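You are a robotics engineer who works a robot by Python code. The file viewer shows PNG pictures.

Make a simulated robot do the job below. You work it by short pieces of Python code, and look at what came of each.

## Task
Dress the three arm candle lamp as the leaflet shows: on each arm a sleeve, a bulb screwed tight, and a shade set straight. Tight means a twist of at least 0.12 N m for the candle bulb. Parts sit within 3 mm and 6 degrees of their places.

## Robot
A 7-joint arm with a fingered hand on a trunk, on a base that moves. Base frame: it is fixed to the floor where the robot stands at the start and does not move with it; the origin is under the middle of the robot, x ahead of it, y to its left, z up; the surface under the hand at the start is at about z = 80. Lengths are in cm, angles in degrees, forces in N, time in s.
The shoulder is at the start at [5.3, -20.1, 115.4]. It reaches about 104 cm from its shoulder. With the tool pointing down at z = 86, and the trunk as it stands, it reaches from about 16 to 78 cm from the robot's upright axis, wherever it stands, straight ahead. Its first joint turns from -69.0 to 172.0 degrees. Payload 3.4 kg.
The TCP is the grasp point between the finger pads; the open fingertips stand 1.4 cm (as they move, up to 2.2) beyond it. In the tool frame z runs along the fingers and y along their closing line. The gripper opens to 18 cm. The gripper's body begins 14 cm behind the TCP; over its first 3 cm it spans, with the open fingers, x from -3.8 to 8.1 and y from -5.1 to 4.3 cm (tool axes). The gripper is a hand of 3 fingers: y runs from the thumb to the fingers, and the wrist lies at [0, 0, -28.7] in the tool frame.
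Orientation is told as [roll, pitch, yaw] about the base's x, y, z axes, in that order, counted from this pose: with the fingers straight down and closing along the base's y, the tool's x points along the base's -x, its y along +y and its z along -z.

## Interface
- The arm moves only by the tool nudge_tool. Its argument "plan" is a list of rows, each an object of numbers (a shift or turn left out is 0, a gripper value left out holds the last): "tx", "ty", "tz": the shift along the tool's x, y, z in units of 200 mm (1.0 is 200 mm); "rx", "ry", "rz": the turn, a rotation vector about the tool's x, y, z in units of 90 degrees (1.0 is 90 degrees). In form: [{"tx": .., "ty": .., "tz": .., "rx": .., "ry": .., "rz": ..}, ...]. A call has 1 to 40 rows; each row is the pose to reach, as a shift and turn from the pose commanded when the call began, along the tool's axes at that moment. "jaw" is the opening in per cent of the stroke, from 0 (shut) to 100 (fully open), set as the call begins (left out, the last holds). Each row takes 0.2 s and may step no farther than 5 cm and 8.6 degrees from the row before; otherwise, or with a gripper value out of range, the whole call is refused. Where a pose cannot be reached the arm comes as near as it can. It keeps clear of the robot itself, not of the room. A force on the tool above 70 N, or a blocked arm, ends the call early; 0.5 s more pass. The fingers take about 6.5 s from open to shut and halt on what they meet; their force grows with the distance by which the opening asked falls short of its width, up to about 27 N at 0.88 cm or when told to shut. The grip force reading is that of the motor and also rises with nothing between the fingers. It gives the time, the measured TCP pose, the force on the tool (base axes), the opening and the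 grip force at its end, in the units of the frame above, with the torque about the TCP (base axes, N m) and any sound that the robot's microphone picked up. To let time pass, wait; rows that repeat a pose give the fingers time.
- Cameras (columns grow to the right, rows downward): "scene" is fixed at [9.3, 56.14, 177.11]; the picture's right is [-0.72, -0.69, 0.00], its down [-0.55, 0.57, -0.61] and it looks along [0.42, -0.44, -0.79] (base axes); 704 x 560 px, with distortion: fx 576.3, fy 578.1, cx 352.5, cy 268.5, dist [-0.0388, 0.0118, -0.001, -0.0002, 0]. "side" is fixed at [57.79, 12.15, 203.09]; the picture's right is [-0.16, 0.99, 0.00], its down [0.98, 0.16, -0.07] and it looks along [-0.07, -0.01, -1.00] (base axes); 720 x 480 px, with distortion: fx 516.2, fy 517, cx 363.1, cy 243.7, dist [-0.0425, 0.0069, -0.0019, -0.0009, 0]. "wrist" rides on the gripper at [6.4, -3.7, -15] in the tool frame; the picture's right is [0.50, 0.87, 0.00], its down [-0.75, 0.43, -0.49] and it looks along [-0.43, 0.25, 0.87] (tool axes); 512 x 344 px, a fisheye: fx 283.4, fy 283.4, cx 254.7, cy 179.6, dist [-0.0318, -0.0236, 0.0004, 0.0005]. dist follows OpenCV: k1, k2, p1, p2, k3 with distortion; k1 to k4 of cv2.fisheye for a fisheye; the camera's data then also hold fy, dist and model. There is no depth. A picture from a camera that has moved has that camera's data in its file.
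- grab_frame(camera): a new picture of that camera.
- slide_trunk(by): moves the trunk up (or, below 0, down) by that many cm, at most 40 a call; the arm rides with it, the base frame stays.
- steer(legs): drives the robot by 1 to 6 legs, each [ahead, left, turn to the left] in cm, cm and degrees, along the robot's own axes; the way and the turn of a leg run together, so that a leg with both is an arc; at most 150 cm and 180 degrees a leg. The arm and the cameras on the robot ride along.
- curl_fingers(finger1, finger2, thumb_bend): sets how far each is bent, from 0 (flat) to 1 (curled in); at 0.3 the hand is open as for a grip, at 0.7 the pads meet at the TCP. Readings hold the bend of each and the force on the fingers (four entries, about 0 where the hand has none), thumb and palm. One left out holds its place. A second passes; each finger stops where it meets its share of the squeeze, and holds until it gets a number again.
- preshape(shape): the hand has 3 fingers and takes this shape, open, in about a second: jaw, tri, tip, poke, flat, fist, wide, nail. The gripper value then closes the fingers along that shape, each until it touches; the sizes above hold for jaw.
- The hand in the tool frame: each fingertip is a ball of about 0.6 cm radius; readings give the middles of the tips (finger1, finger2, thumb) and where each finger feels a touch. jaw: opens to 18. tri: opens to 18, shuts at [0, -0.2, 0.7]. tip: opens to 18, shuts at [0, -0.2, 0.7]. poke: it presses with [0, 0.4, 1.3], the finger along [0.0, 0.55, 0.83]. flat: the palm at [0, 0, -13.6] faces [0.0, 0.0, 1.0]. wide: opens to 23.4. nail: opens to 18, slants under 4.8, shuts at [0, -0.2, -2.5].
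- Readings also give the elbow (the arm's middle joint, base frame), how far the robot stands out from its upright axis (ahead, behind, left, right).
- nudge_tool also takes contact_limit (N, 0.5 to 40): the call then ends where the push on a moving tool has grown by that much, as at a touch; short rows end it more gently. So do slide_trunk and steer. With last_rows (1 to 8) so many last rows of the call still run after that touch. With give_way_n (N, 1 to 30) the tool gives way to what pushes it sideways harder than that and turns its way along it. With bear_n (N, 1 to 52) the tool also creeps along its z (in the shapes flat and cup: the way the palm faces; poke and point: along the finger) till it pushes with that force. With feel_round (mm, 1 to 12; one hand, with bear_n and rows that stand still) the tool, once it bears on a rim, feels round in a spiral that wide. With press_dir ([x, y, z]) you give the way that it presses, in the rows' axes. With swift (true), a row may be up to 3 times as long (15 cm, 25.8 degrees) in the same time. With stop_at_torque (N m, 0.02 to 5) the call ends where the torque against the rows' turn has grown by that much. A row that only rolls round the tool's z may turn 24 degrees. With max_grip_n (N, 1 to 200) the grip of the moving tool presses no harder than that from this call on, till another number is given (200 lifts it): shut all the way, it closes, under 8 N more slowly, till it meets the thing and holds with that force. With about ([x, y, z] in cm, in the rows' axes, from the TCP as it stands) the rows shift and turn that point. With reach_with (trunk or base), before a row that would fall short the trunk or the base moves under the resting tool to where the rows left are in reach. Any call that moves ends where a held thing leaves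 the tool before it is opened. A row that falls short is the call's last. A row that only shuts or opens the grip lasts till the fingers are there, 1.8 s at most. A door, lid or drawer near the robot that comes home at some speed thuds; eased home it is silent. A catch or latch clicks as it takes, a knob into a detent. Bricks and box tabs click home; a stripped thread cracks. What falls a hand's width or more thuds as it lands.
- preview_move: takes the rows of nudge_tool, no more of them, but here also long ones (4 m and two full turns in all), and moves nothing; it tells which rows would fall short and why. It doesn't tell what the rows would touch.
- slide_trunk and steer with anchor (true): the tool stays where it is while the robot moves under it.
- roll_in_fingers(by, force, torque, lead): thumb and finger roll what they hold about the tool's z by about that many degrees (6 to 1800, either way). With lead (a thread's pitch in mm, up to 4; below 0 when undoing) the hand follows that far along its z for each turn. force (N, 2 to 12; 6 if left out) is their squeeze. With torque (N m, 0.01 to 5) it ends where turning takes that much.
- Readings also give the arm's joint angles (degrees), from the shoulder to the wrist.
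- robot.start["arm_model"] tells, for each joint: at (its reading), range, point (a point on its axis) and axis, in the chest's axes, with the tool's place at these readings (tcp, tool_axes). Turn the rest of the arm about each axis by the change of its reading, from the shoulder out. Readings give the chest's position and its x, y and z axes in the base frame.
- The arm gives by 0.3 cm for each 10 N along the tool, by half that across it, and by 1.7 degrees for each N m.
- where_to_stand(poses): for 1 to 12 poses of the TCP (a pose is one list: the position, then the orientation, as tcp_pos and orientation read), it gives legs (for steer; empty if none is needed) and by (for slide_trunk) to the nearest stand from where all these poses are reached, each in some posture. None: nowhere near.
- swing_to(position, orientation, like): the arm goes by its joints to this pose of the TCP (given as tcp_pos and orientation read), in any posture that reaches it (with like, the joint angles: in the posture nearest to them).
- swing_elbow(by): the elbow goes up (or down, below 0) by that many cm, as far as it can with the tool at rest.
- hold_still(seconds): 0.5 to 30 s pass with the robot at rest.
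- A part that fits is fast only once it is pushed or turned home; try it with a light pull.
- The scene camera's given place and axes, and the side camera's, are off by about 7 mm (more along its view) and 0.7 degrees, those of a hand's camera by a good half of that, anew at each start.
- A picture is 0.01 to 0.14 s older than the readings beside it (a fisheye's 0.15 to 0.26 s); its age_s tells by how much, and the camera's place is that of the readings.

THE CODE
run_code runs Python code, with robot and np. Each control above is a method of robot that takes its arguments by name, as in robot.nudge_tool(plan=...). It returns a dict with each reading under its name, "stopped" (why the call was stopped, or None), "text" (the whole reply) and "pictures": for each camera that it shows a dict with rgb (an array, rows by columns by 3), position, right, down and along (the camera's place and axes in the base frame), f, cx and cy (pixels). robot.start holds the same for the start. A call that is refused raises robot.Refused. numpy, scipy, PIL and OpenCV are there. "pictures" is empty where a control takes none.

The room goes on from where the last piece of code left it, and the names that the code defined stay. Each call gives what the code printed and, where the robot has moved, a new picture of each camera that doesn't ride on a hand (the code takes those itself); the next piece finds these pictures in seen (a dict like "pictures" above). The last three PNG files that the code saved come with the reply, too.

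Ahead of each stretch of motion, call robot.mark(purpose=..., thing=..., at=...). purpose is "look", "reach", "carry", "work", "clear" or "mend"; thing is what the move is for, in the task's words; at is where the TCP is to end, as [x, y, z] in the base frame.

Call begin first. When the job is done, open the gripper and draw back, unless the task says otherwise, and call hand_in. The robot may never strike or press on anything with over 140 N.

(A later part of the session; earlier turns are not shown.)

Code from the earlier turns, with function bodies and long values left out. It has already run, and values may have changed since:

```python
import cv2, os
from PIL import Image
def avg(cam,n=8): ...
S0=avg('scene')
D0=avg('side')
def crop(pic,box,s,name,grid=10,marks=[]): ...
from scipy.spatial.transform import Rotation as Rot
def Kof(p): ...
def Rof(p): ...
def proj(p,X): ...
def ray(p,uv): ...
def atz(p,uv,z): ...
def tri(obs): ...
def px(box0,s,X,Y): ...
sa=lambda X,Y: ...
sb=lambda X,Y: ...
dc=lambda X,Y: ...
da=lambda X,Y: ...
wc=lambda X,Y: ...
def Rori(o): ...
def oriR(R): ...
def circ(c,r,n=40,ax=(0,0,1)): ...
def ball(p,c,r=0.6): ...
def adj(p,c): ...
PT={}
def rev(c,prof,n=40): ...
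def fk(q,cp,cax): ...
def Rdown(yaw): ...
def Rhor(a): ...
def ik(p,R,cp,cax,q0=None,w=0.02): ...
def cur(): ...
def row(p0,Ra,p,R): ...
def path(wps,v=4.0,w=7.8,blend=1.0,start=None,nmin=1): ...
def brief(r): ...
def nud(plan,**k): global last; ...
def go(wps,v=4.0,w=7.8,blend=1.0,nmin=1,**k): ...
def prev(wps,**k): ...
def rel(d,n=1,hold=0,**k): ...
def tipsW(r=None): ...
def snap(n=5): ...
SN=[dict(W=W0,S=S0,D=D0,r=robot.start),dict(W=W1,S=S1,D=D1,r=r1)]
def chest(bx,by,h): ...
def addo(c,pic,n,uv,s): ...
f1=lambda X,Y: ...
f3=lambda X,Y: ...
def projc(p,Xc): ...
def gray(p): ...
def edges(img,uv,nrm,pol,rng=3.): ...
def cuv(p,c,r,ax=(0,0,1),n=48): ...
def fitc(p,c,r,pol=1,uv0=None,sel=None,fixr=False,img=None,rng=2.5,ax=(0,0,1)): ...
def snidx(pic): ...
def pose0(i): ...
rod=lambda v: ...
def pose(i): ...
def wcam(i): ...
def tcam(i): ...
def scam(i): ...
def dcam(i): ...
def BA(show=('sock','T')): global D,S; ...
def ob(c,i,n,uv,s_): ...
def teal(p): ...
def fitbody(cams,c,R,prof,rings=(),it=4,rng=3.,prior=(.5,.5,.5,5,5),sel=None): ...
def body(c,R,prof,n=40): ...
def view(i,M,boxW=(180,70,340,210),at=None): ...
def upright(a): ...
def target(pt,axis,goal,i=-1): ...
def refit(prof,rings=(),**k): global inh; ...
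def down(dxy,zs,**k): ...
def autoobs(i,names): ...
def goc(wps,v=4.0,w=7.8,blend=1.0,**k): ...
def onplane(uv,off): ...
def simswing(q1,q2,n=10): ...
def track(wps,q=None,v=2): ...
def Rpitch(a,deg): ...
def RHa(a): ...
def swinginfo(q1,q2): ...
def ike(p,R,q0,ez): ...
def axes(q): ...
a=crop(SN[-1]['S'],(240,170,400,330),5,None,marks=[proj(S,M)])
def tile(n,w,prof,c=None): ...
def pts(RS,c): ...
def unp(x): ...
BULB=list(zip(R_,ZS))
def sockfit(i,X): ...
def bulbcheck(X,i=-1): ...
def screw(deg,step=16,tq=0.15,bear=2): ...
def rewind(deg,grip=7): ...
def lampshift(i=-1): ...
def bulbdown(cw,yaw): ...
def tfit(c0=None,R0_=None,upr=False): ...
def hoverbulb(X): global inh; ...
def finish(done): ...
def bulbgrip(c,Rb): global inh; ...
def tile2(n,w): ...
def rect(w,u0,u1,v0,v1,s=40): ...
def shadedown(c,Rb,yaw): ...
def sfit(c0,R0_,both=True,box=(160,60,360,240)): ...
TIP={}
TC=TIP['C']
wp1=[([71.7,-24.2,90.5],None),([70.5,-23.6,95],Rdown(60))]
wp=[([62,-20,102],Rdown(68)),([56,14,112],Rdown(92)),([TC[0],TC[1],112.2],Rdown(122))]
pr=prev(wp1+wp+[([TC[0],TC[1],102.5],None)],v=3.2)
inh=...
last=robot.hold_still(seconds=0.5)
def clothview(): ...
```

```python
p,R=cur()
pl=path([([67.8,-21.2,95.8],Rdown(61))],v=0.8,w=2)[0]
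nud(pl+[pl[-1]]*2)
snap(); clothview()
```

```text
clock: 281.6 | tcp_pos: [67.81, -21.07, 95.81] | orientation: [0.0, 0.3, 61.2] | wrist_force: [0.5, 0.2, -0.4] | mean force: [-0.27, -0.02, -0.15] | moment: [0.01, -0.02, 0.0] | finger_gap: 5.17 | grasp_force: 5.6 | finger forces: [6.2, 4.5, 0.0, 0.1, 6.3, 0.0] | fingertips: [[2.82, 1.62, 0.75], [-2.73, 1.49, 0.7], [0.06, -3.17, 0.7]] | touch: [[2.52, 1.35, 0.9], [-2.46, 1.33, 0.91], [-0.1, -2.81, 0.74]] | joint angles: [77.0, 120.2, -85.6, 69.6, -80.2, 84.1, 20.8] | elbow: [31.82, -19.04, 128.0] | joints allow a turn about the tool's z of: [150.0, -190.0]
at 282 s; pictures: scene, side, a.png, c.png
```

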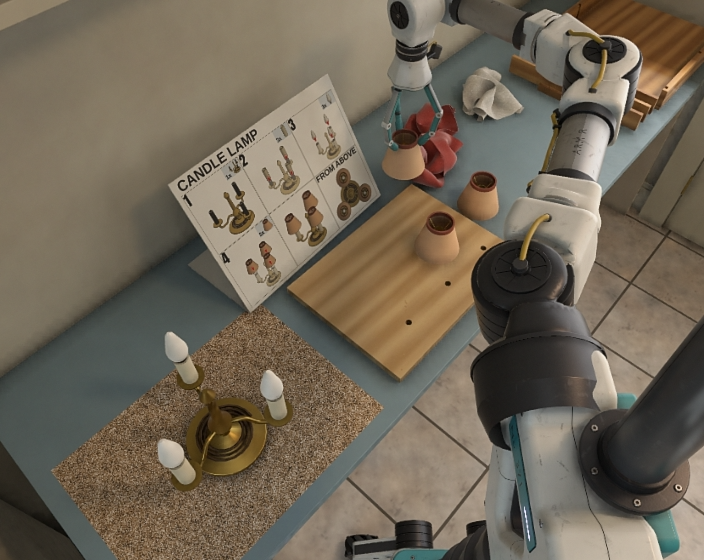

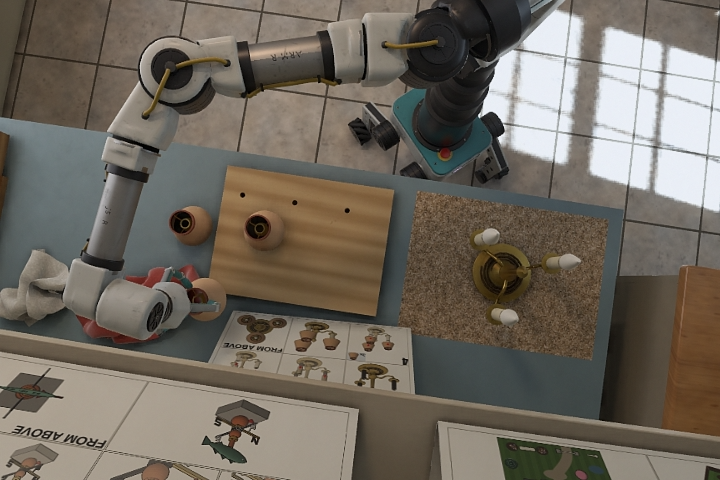

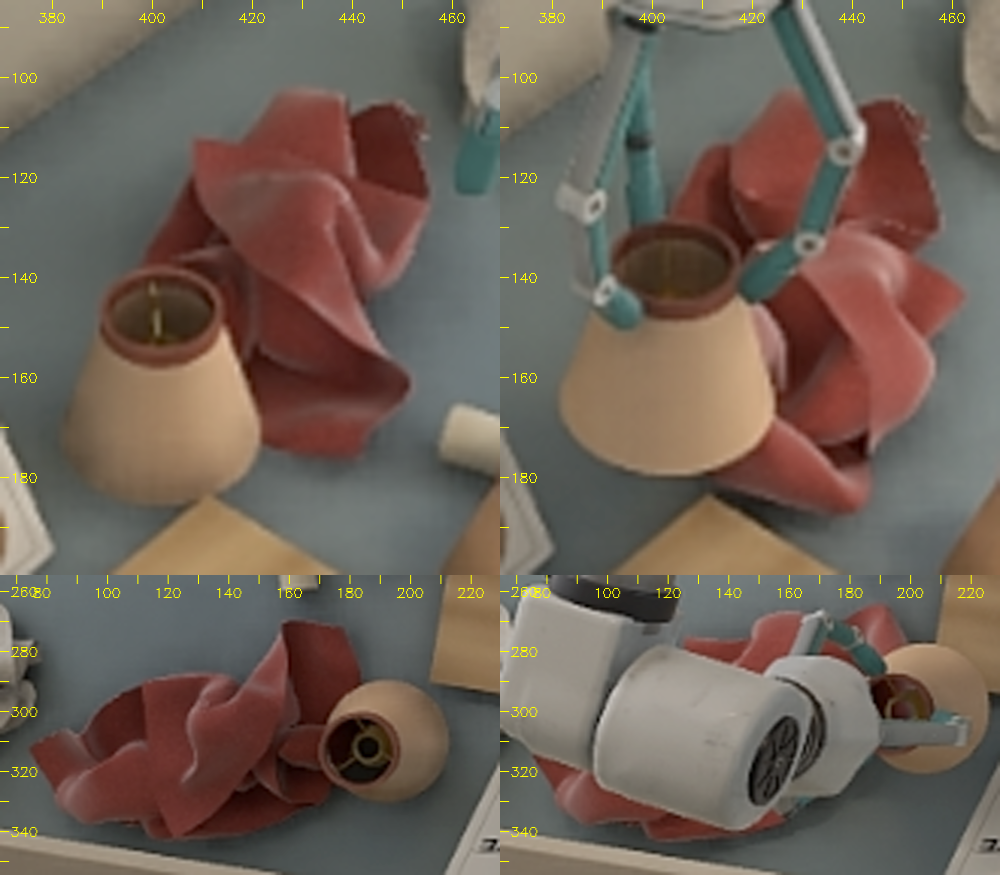

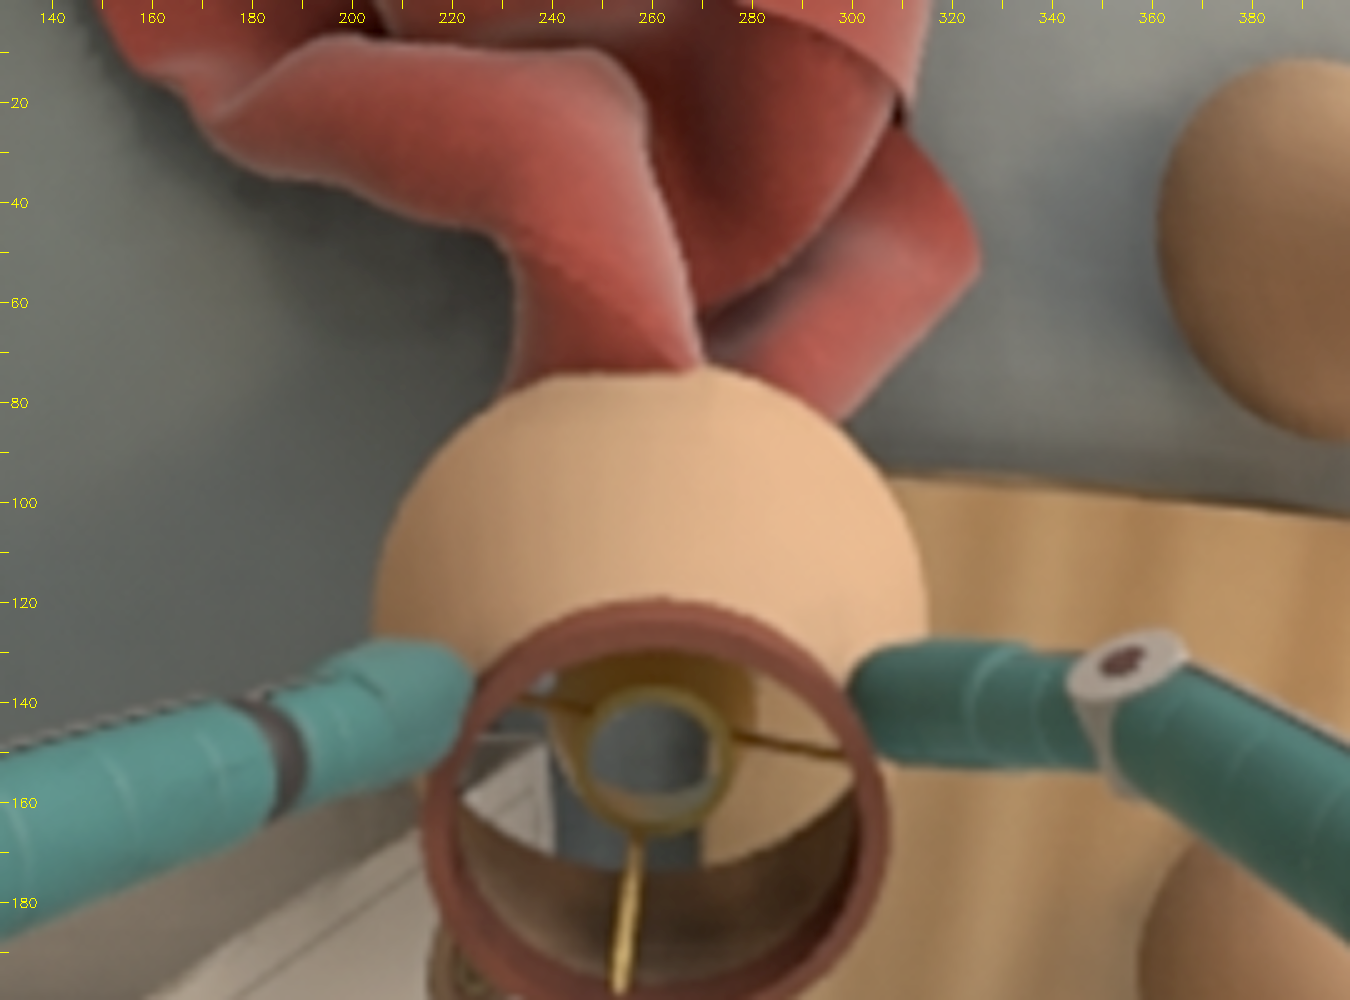

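```python
def avg(cam,n=10):
    return np.mean([robot.grab_frame(camera=cam)['pictures'][cam]['rgb'].astype(float) for _ in range(n)],0)
Da=avg('side');Sa=avg('scene');Wa=avg('wrist')
def gam(a,g=0.6): return (255*(np.clip(a,0,255)/255)**g).astype(np.uint8)
a=np.hstack([crop(gam(D0),(155,285,215,335),9,None),crop(gam(SN[-2]['D']),(160,282,220,332),9,None),crop(gam(Da),(172,272,232,322),9,None)])
Image.fromarray(a).save('a.png')
crop(gam(Sa,0.8),(375,95,475,200),10,'b.png')
Image.fromarray(cv2.resize(gam(Wa,0.9),None,fx=2.5,fy=2.5,interpolation=cv2.INTER_CUBIC)).save('c.png')
print(len(SN),[ (i,pose(i)[0].round(1)) for i in range(-7,0)])
```

```text
Traceback (most recent call last):
  File "code92", line 5, in <module>
    a=np.hstack([crop(gam(D0),(155,285,215,335),9,None),crop(gam(SN[-2]['D']),(160,282,220,332),9,None),crop(gam(Da),(172,272,232,322),9,None)])
                      ~~~^^^^
  File "code92", line 4, in gam
    def gam(a,g=0.6): return (255*(np.clip(a,0,255)/255)**g).astype(np.uint8)
                                   ~~~~~~~^^^^^^^^^
TypeError: '>=' not supported between instances of 'dict' and 'int'
at 282 s; pictures: none, as the robot has not moved
```

```python
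def gam(a,g=0.6):
    a=a['rgb'] if isinstance(a,dict) else a
    return dict(rgb=(255*(np.clip(a,0,255)/255)**g).astype(np.uint8))
a=np.hstack([crop(gam(D0),(155,285,215,335),9,None),crop(gam(SN[-2]['D']),(160,282,220,332),9,None),crop(gam(Da),(172,272,232,322),9,None)])
Image.fromarray(a).save('a.png')
crop(gam(Sa,0.8),(375,95,475,200),10,'b.png')
Image.fromarray(cv2.resize(gam(Wa,0.9)['rgb'],None,fx=2.5,fy=2.5,interpolation=cv2.INTER_CUBIC)).save('c.png')
print(len(SN),[ (i,pose(i)[0].round(1)) for i in range(-9,0)])
```

```text
66 [(-9, array([44.8, 37.2, 98. ])), (-8, array([44.7, 37.2, 96.6])), (-7, array([ 71.6, -25.2,  92.7])), (-6, array([ 71.7, -25.2,  88.4])), (-5, array([ 71.7, -25.2,  88.3])), (-4, array([ 70.3, -23.7,  95.1])), (-3, array([ 70.3, -23.7,  95. ])), (-2, array([ 70.3, -23.7,  95. ])), (-1, array([ 67.8, -21.1,  95.8]))]
at 282 s; pictures: a.png, b.png, c.png
```

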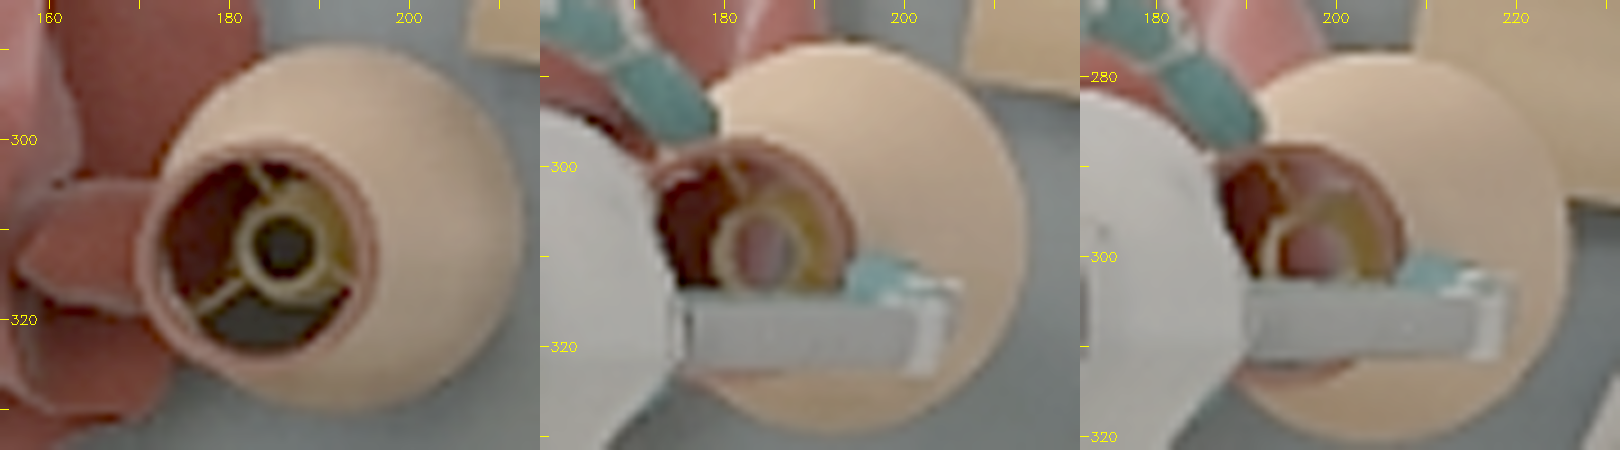

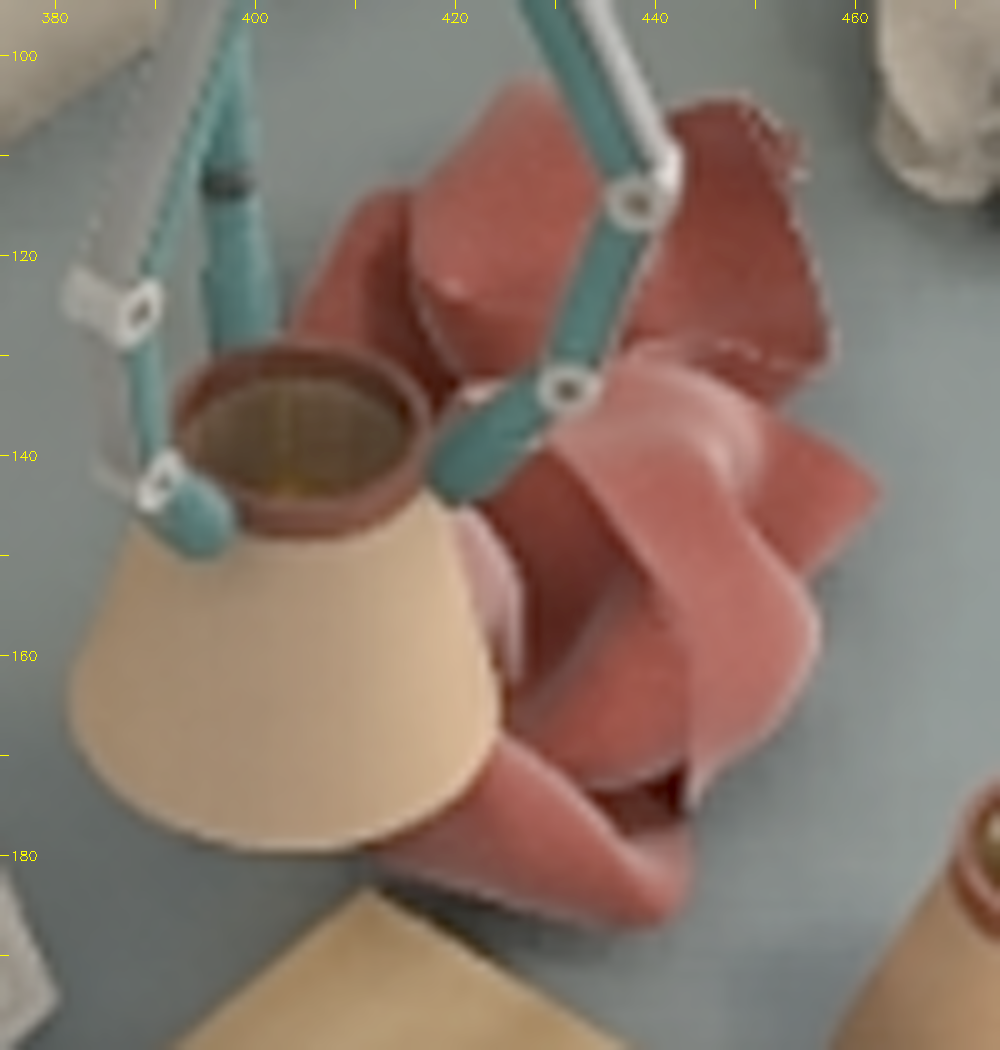

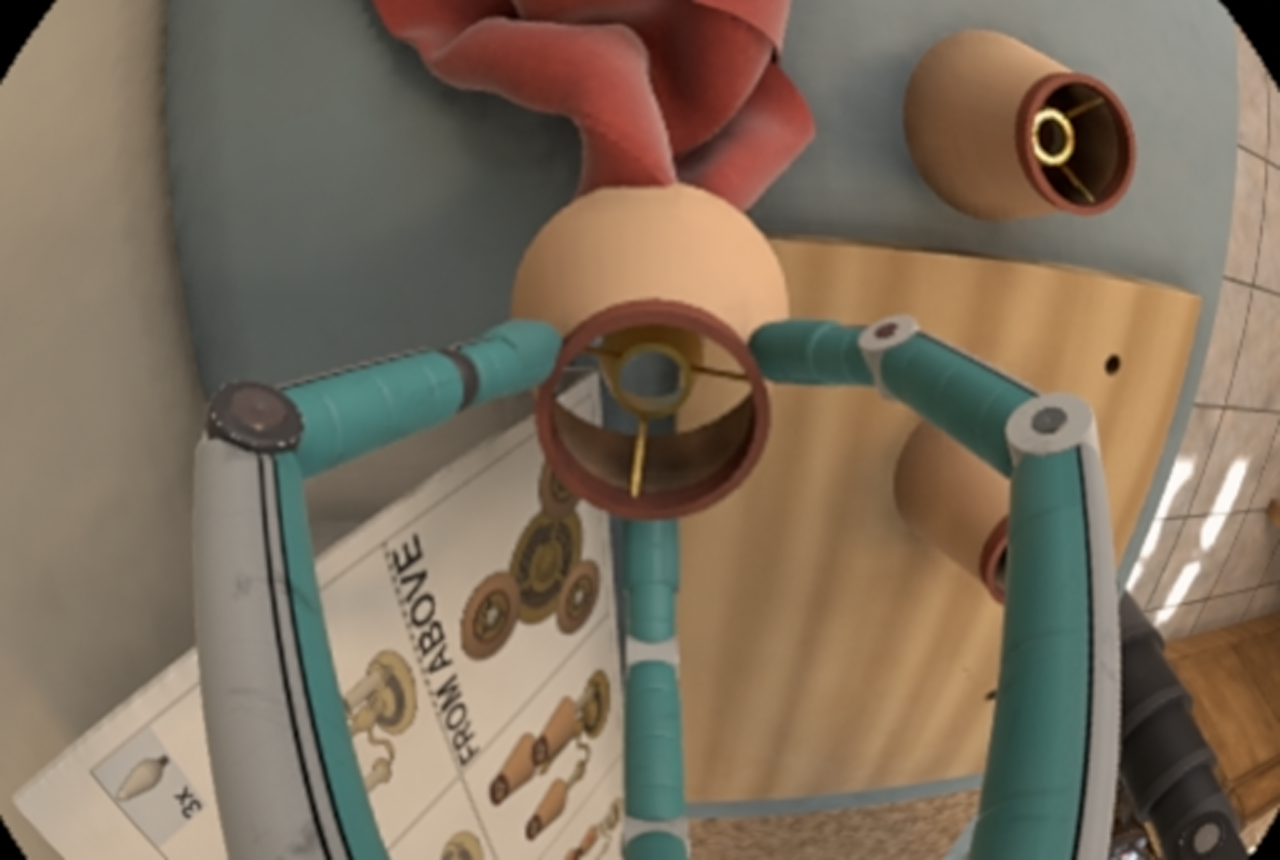

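```python
ims=[crop(SN[i]['W'],(150,0,360,170),4,None) for i in (-7,-5,-4,-1)]
Image.fromarray(np.vstack([np.hstack(ims[:2]),np.hstack(ims[2:])])).save('a.png')
crop(gam(Wa,0.9),(200,0,330,100),11,'b.png');
```

```text
at 282 s; pictures: a.png, b.png
```

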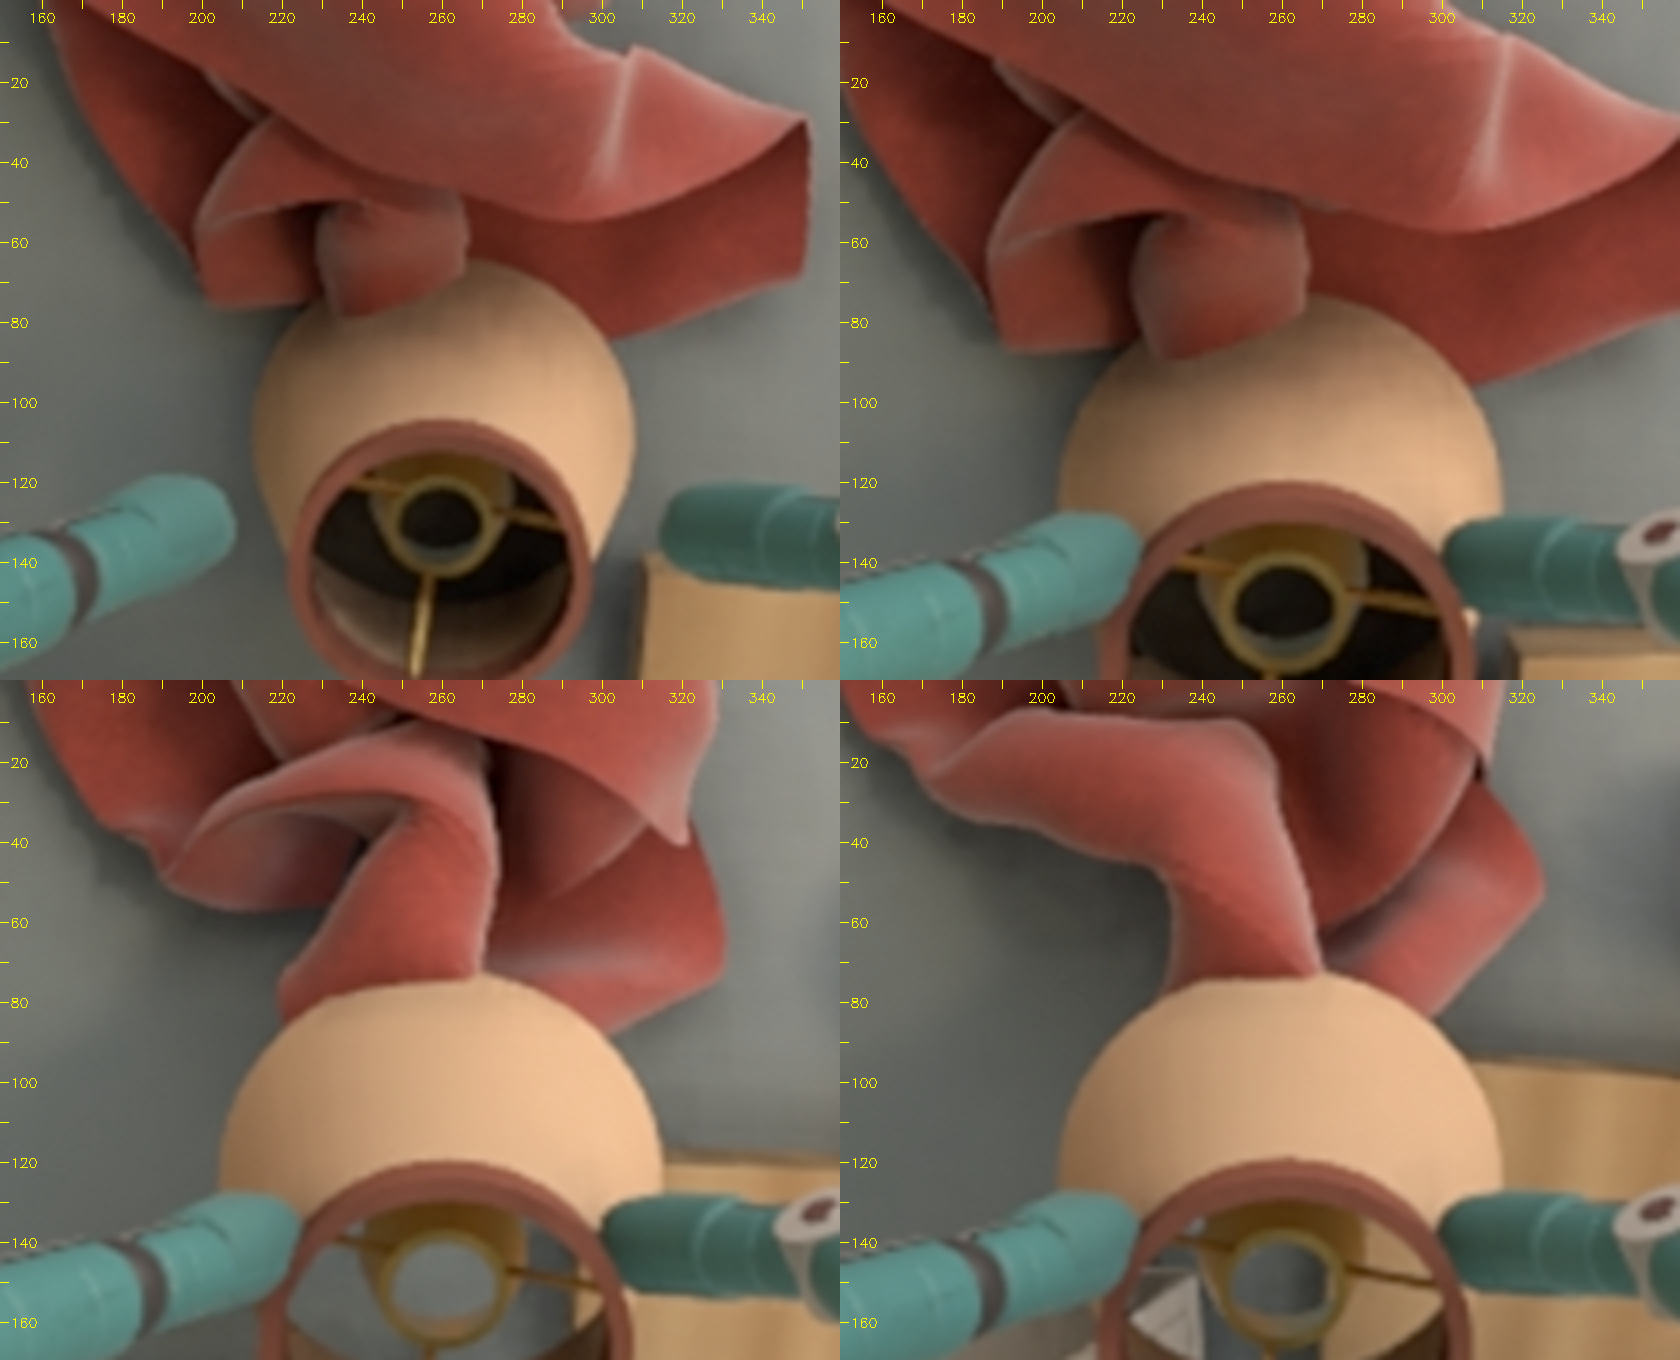

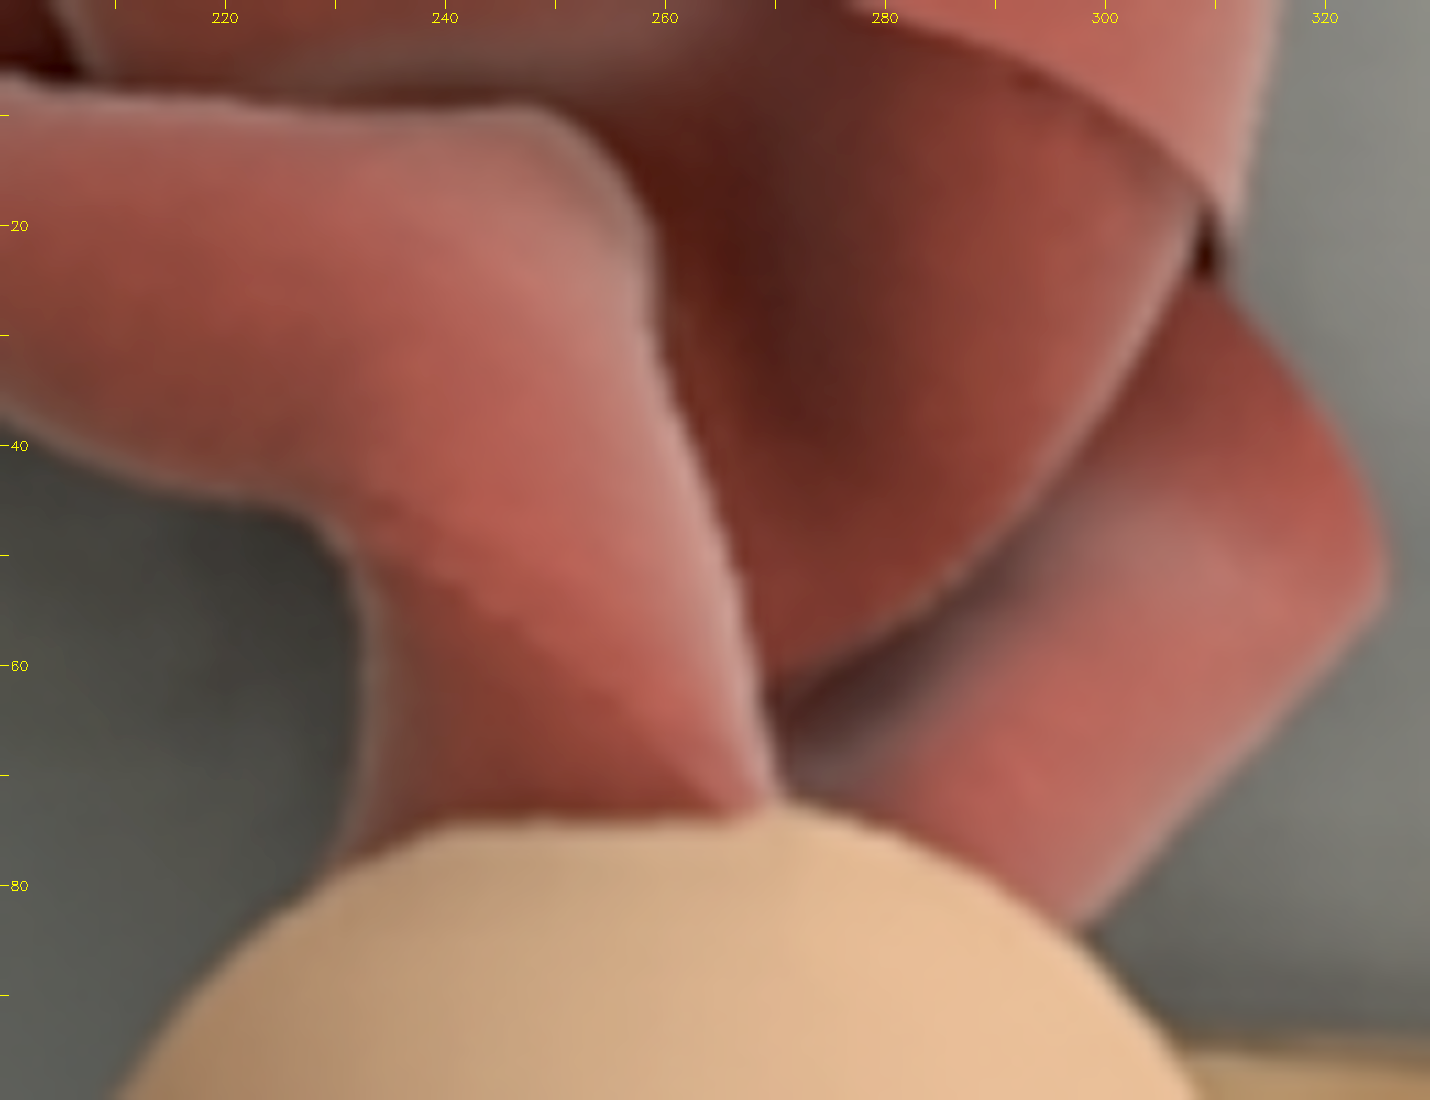

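```python
print({k:(type(v).__name__,getattr(v,'dtype',None)) for k,v in SN[-1]['W'].items()})
q=robot.grab_frame(camera='wrist')['pictures']['wrist'];print({k:(type(v).__name__,getattr(v,'dtype',None)) for k,v in q.items()})
def avg(cam,n=5):
    L=[robot.grab_frame(camera=cam)['pictures'][cam] for _ in range(n)]
    q=dict(L[-1]);q['rgb']=np.mean([l['rgb'].astype(float) for l in L],0).round().astype(np.uint8);return q
W_,S_,D_=wcam(-1),scam(-1),dcam(-1)
for nm,o in dict(tip=[(W_,(312,22)),(S_,(444,175))],low=[(W_,(325,52)),(S_,(442,185.5)),(D_,(191,265))],U=[(W_,(255,14)),(S_,(424,147))],top=[(S_,(456,158)),(D_,(168,267))],c2=[(S_,(462,143)),(D_,(125,276))]).items(): print(nm,tri(o))
print('V',atz(W_,(268,74),88.0),'V start',atz(wcam(-5),(265,80),81.5))
for z in (81,84,87,89): print(z,'H1',atz(W_,(230,47),z),'U',atz(W_,(252,12),z),'a',atz(W_,(192,8),z),'b',atz(W_,(172,25),z),'hump',atz(S_,(441,133),z))
```

```text
{'position': ('ndarray', dtype('float64')), 'right': ('ndarray', dtype('float64')), 'down': ('ndarray', dtype('float64')), 'along': ('ndarray', dtype('float64')), 'f': ('float', None), 'cx': ('float', None), 'cy': ('float', None), 'fy': ('float', None), 'dist': ('ndarray', dtype('float64')), 'model': ('str', None), 'age_s': ('float', None), 'rgb': ('ndarray', dtype('uint8'))}
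{'position': ('ndarray', dtype('float64')), 'right': ('ndarray', dtype('float64')), 'down': ('ndarray', dtype('float64')), 'along': ('ndarray', dtype('float64')), 'f': ('float', None), 'cx': ('float', None), 'cy': ('float', None), 'fy': ('float', None), 'dist': ('ndarray', dtype('float64')), 'model': ('str', None), 'age_s': ('float', None), 'rgb': ('ndarray', dtype('uint8'))}
tip (array([ 62.52, -31.03,  81.16]), [array([-0.9,  0.6]), array([ 0.5, -0.1])])
low (array([ 60.87, -27.89,  81.04]), [array([-0.5,  0.4]), array([-0.2,  0.1]), array([-0.3, -0.4])])
U (array([ 68.67, -30.82,  86.2 ]), [array([-4. ,  2.7]), array([1.8, 0. ])])
top (array([ 61.52, -31.65,  86.53]), [array([-3.6,  0.5]), array([-2.1, -3. ])])
c2 (array([ 66.06, -42.56,  81.61]), [array([ 0.1, -0. ]), array([0.1, 0.1])])
V [ 67.16 -25.9   88.  ] V start [ 71.15 -29.96  81.5 ]
81 H1 [ 70.79 -27.9   81.  ] U [ 68.63 -31.8   81.  ] a [ 74.86 -32.41  81.  ] b [ 77.01 -30.64  81.  ] hump [ 72.61 -42.57  81.  ]
84 H1 [ 70.56 -27.98  84.  ] U [ 68.62 -31.49  84.  ] a [ 74.22 -32.04  84.  ] b [ 76.16 -30.44  84.  ] hump [ 70.63 -39.49  84.  ]
87 H1 [ 70.33 -28.06  87.  ] U [ 68.6  -31.18  87.  ] a [ 73.58 -31.67  87.  ] b [ 75.31 -30.25  87.  ] hump [ 68.65 -36.41  87.  ]
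89 H1 [ 70.17 -28.11  89.  ] U [ 68.59 -30.97  89.  ] a [ 73.16 -31.42  89.  ] b [ 74.74 -30.12  89.  ] hump [ 67.33 -34.36  89.  ]
at 282 s; pictures: none, as the robot has not moved
```

```python
p,R=cur();V0=np.array([67.16,-25.9,88.0]);off=p-V0
wp=[]
for a in np.linspace(0,115,6)[1:]:
    Q=Rot.from_euler('z',a,degrees=True).as_matrix();Vn=V0+np.array([2.0,-1.5,0.6])*a/115
    wp.append((Vn+Q@off,Rdown(61.2+a)))
print([w[0] for w in wp])
pr=prev(wp,v=1.5,w=7)
if 'every row is in reach' in pr['text']:
    robot.mark(purpose='mend',thing='shade (cloth caught on its foot)',at=[float(x) for x in wp[-1][0]])
    pl=path(wp,v=1.5,w=7)[0];nud(pl+[pl[-1]]*2);snap();clothview()
    Image.fromarray(cv2.resize(SN[-1]['W']['rgb'],None,fx=2.5,fy=2.5,interpolation=cv2.INTER_CUBIC)).save('c.png')
```

```text
[array([ 66.27, -21.5 ,  95.93]), array([ 64.94, -22.68,  96.05]), array([ 64.08, -24.46,  96.17]), array([ 63.91, -26.62,  96.29]), array([ 64.51, -28.85,  96.41])]
19 every row is in reach
fingertips at the last pose, as now bent (base frame): [[67.3, -30.7, 95.7], [61.8, -30.2, 95.6], [64.8, -25.7, 95.7]]
clock: 287.0 | tcp_pos: [64.66, -28.94, 96.4] | orientation: [-0.3, 0.0, 176.0] | wrist_force: [0.2, 0.2, -0.5] | mean force: [-0.02, -0.06, -0.16] | moment: [-0.03, -0.05, 0.03] | finger_gap: 5.17 | grasp_force: 6.0 | finger forces: [6.3, 3.9, 0.0, 0.0, 6.8, 0.0] | fingertips: [[2.82, 1.62, 0.75], [-2.73, 1.49, 0.7], [0.06, -3.17, 0.7]] | touch: [[2.43, 1.29, 0.75], [-2.42, 1.27, 0.87], [-0.03, -2.81, 0.77]] | joint angles: [82.5, 123.5, -87.7, 61.1, -82.4, 87.1, -105.5] | elbow: [29.52, -19.58, 126.98] | joints allow a turn about the tool's z of: [280.0, -60.0]
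at 287 s; pictures: scene, side, a.png, c.png
```

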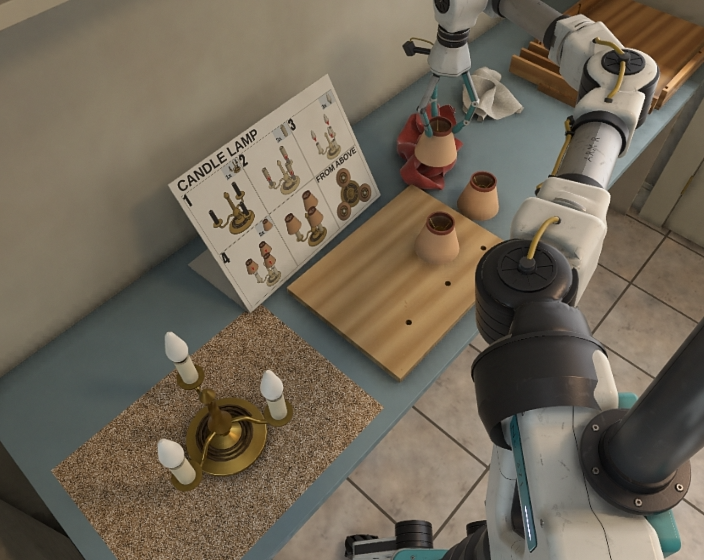

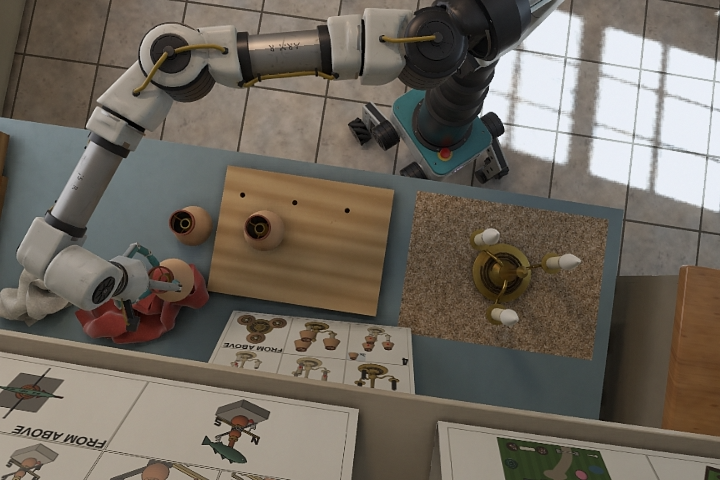

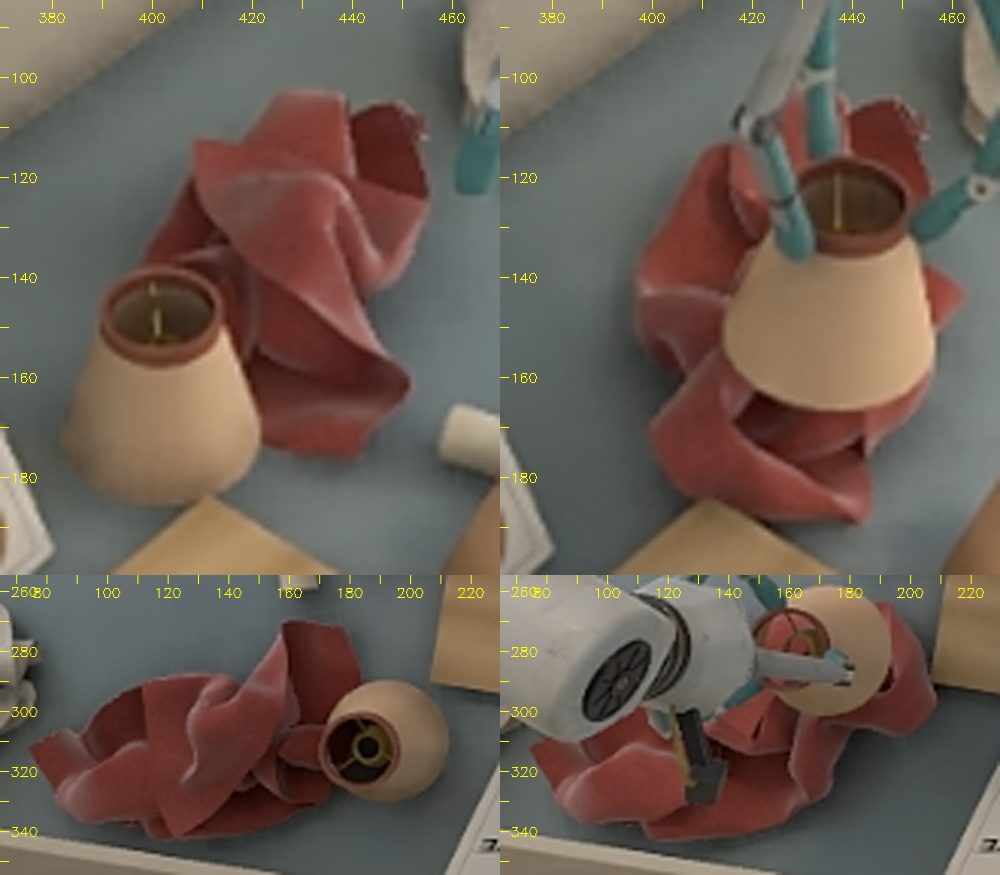

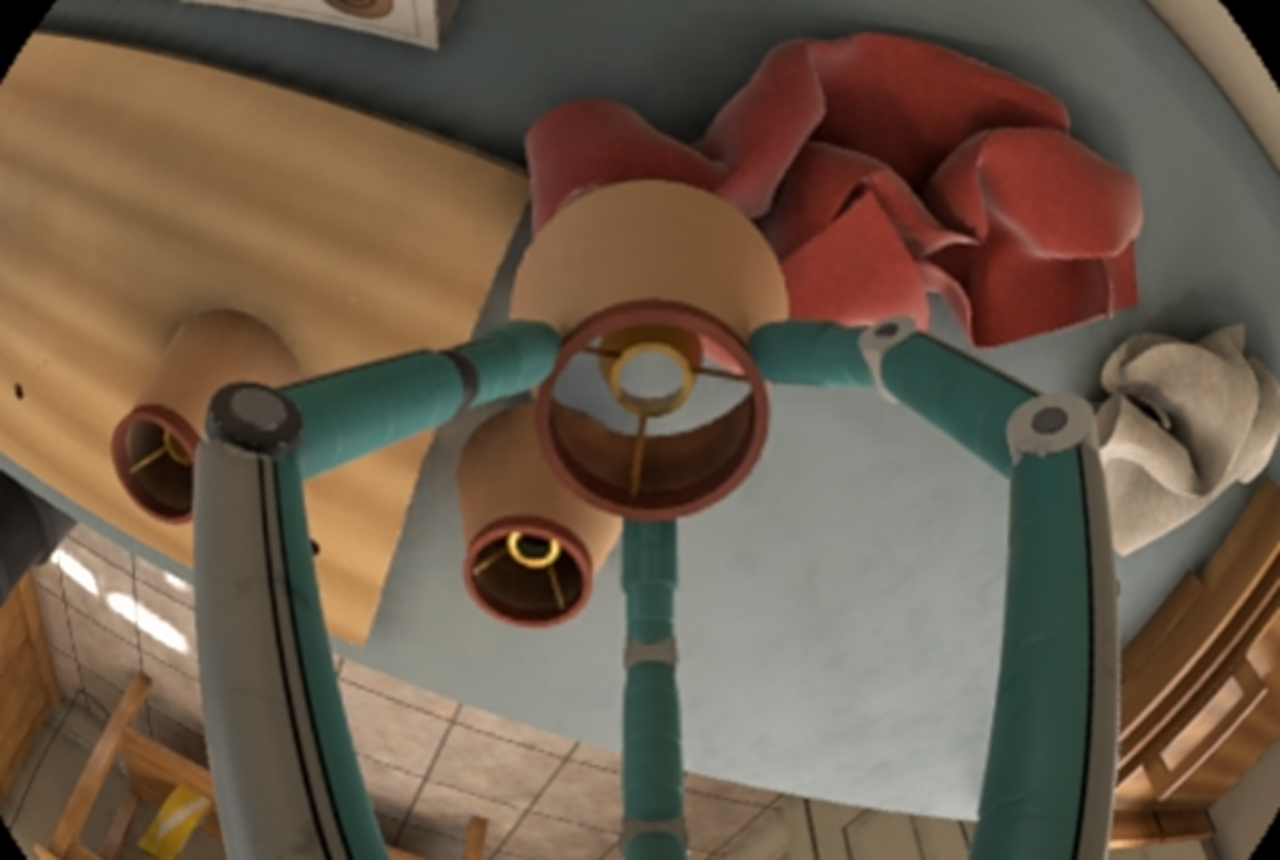

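```python
wp=[([63.5,-26.5,101],Rdown(170)),([56,14,112],Rdown(140)),([TC[0],TC[1],112.2],Rdown(122))]
pr=prev(wp,v=4)
robot.mark(purpose='carry',thing='shade',at=[float(TC[0]),float(TC[1]),103.3])
pl=path(wp[:1],v=1.6,w=5)[0];nud(pl+[pl[-1]]);snap();clothview()
Image.fromarray(cv2.resize(SN[-1]['W']['rgb'],None,fx=2.5,fy=2.5,interpolation=cv2.INTER_CUBIC)).save('c.png')
```

```text
25 every row is in reach
fingertips at the last pose, as now bent (base frame): [[47.1, 50.7, 111.2], [44.3, 55.4, 111.2], [49.7, 55.6, 111.2]]
clock: 288.7 | tcp_pos: [63.46, -26.35, 101.01] | orientation: [-0.1, 0.3, 170.4] | wrist_force: [0.5, -0.7, -0.3] | moment: [0.01, 0.0, -0.02] | finger_gap: 5.17 | grasp_force: 6.6 | finger forces: [6.4, 3.9, 0.1, 0.0, 6.8, 0.0] | fingertips: [[2.82, 1.62, 0.75], [-2.73, 1.49, 0.7], [0.06, -3.17, 0.7]] | touch: [[2.5, 1.27, 0.65], [-2.41, 1.32, 0.94], [-0.05, -2.79, 0.73]] | joint angles: [79.1, 126.6, -80.4, 68.0, -82.5, 91.4, -95.3] | elbow: [27.49, -19.92, 128.69] | joints allow a turn about the tool's z of: [270.0, -70.0]
at 289 s; pictures: scene, side, a.png, c.png
```

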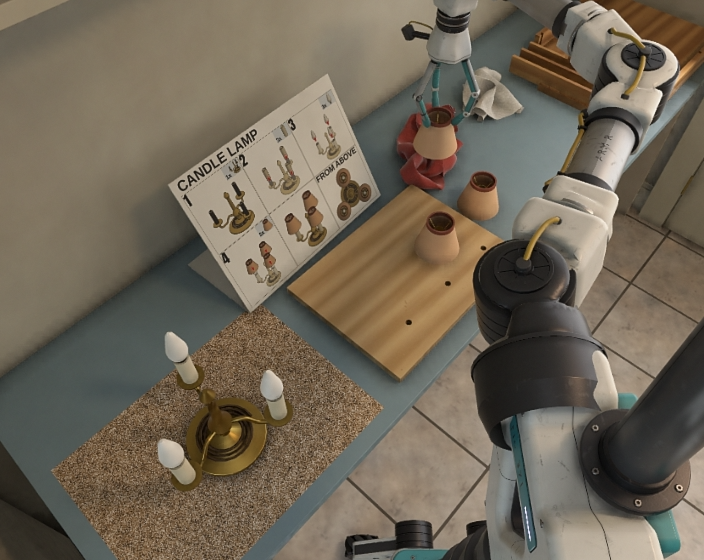

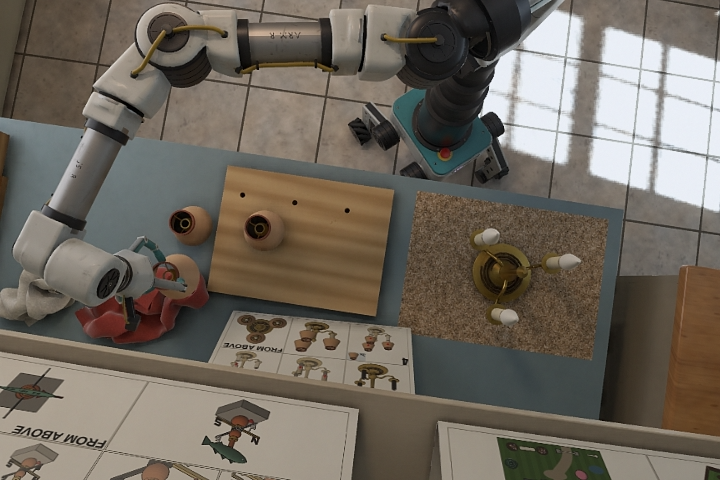

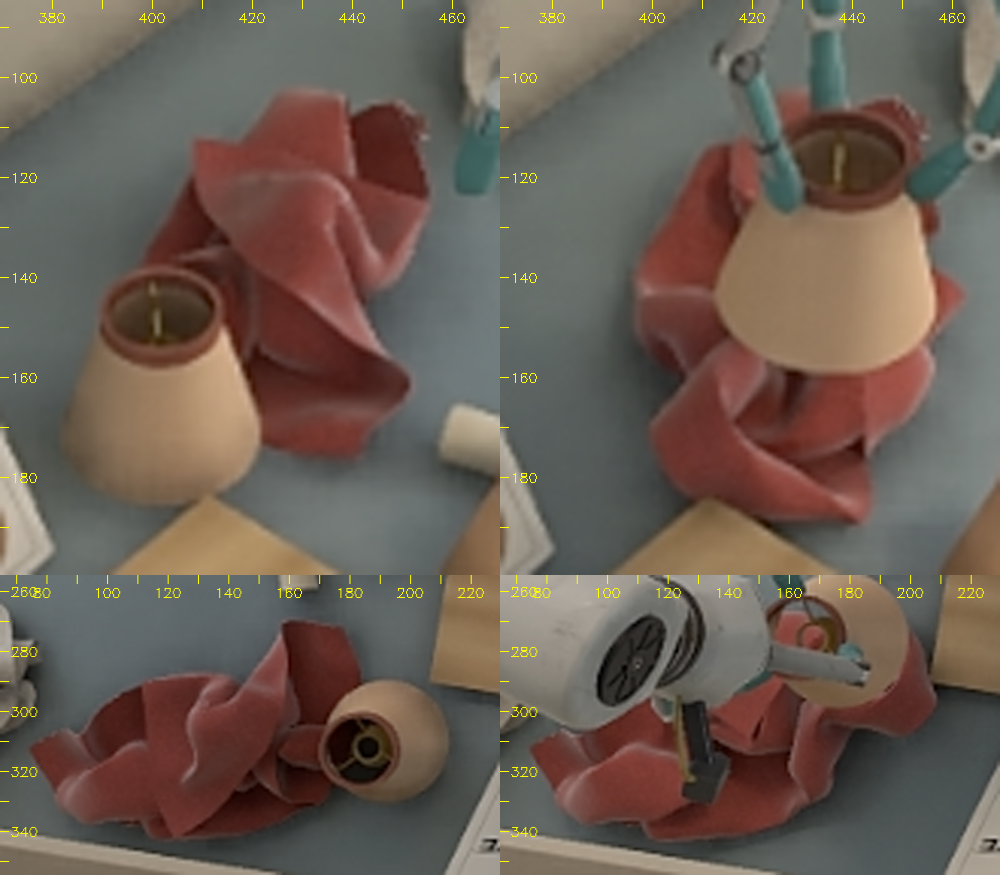

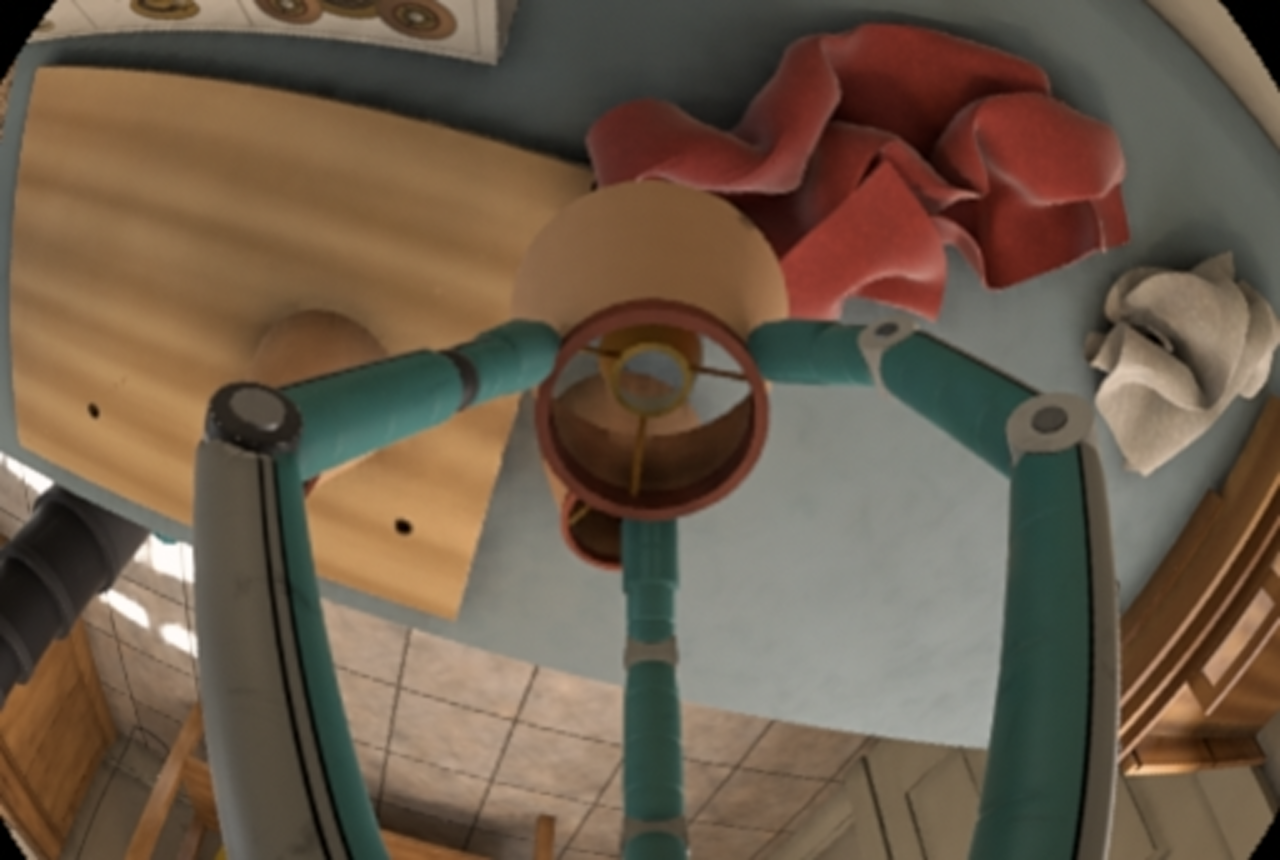

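```python
inh=sfit(*inh)
def upR(inh,yaw):
    R=Rdown(yaw);return upright((R@inh[1])[:,2])@R
Rg=upR(inh,122);pg=np.array([TC[0],TC[1],112.0])-Rg@inh[0]
wp=[([56,14,112],Rdown(142)),(pg,Rg)]
pr=prev(wp,v=4)
if 'every row is in reach' in pr['text']:
    pl=path(wp,v=3.6,blend=1.5)[0];nud(pl+[pl[-1]]);snap();inh=sfit(*inh)
```

```text
fit n [194, 93] med 0.3 bias 0.01
top in tool [-0.11  0.01  0.24] tilt in tool [-2.    0.13] world [ 63.39 -26.36 100.75] [-2.29  0.16]
23 every row is in reach
fingertips at the last pose, as now bent (base frame): [[47.8, 50.6, 111.2], [45.0, 55.4, 111.4], [50.4, 55.5, 111.2]]
clock: 295.5 | tcp_pos: [47.8, 53.84, 111.94] | orientation: [0.2, -2.2, 121.9] | wrist_force: [0.0, -0.3, 0.3] | moment: [0.01, -0.06, -0.01] | finger_gap: 5.14 | grasp_force: 6.2 | finger forces: [5.9, 3.7, 0.0, 0.1, 6.9, 0.0] | fingertips: [[2.84, 1.6, 0.73], [-2.73, 1.49, 0.7], [0.06, -3.17, 0.7]] | touch: [[2.55, 1.33, 0.85], [-2.45, 1.29, 0.85], [-0.16, -2.86, 0.82]] | joint angles: [-41.7, 142.1, 52.4, 100.0, -55.2, 78.4, 57.9] | elbow: [51.77, 17.49, 145.16] | joints allow a turn about the tool's z of: [120.0, -230.0]
fit n [213, 141] med 0.25 bias 0.01
top in tool [ 0.11 -0.14  0.05] tilt in tool [ 0.01 -0.45] world [ 47.95  53.84 111.9 ] [ 1.72 -1.48]
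at 295 s; pictures: scene, side, v.png
```

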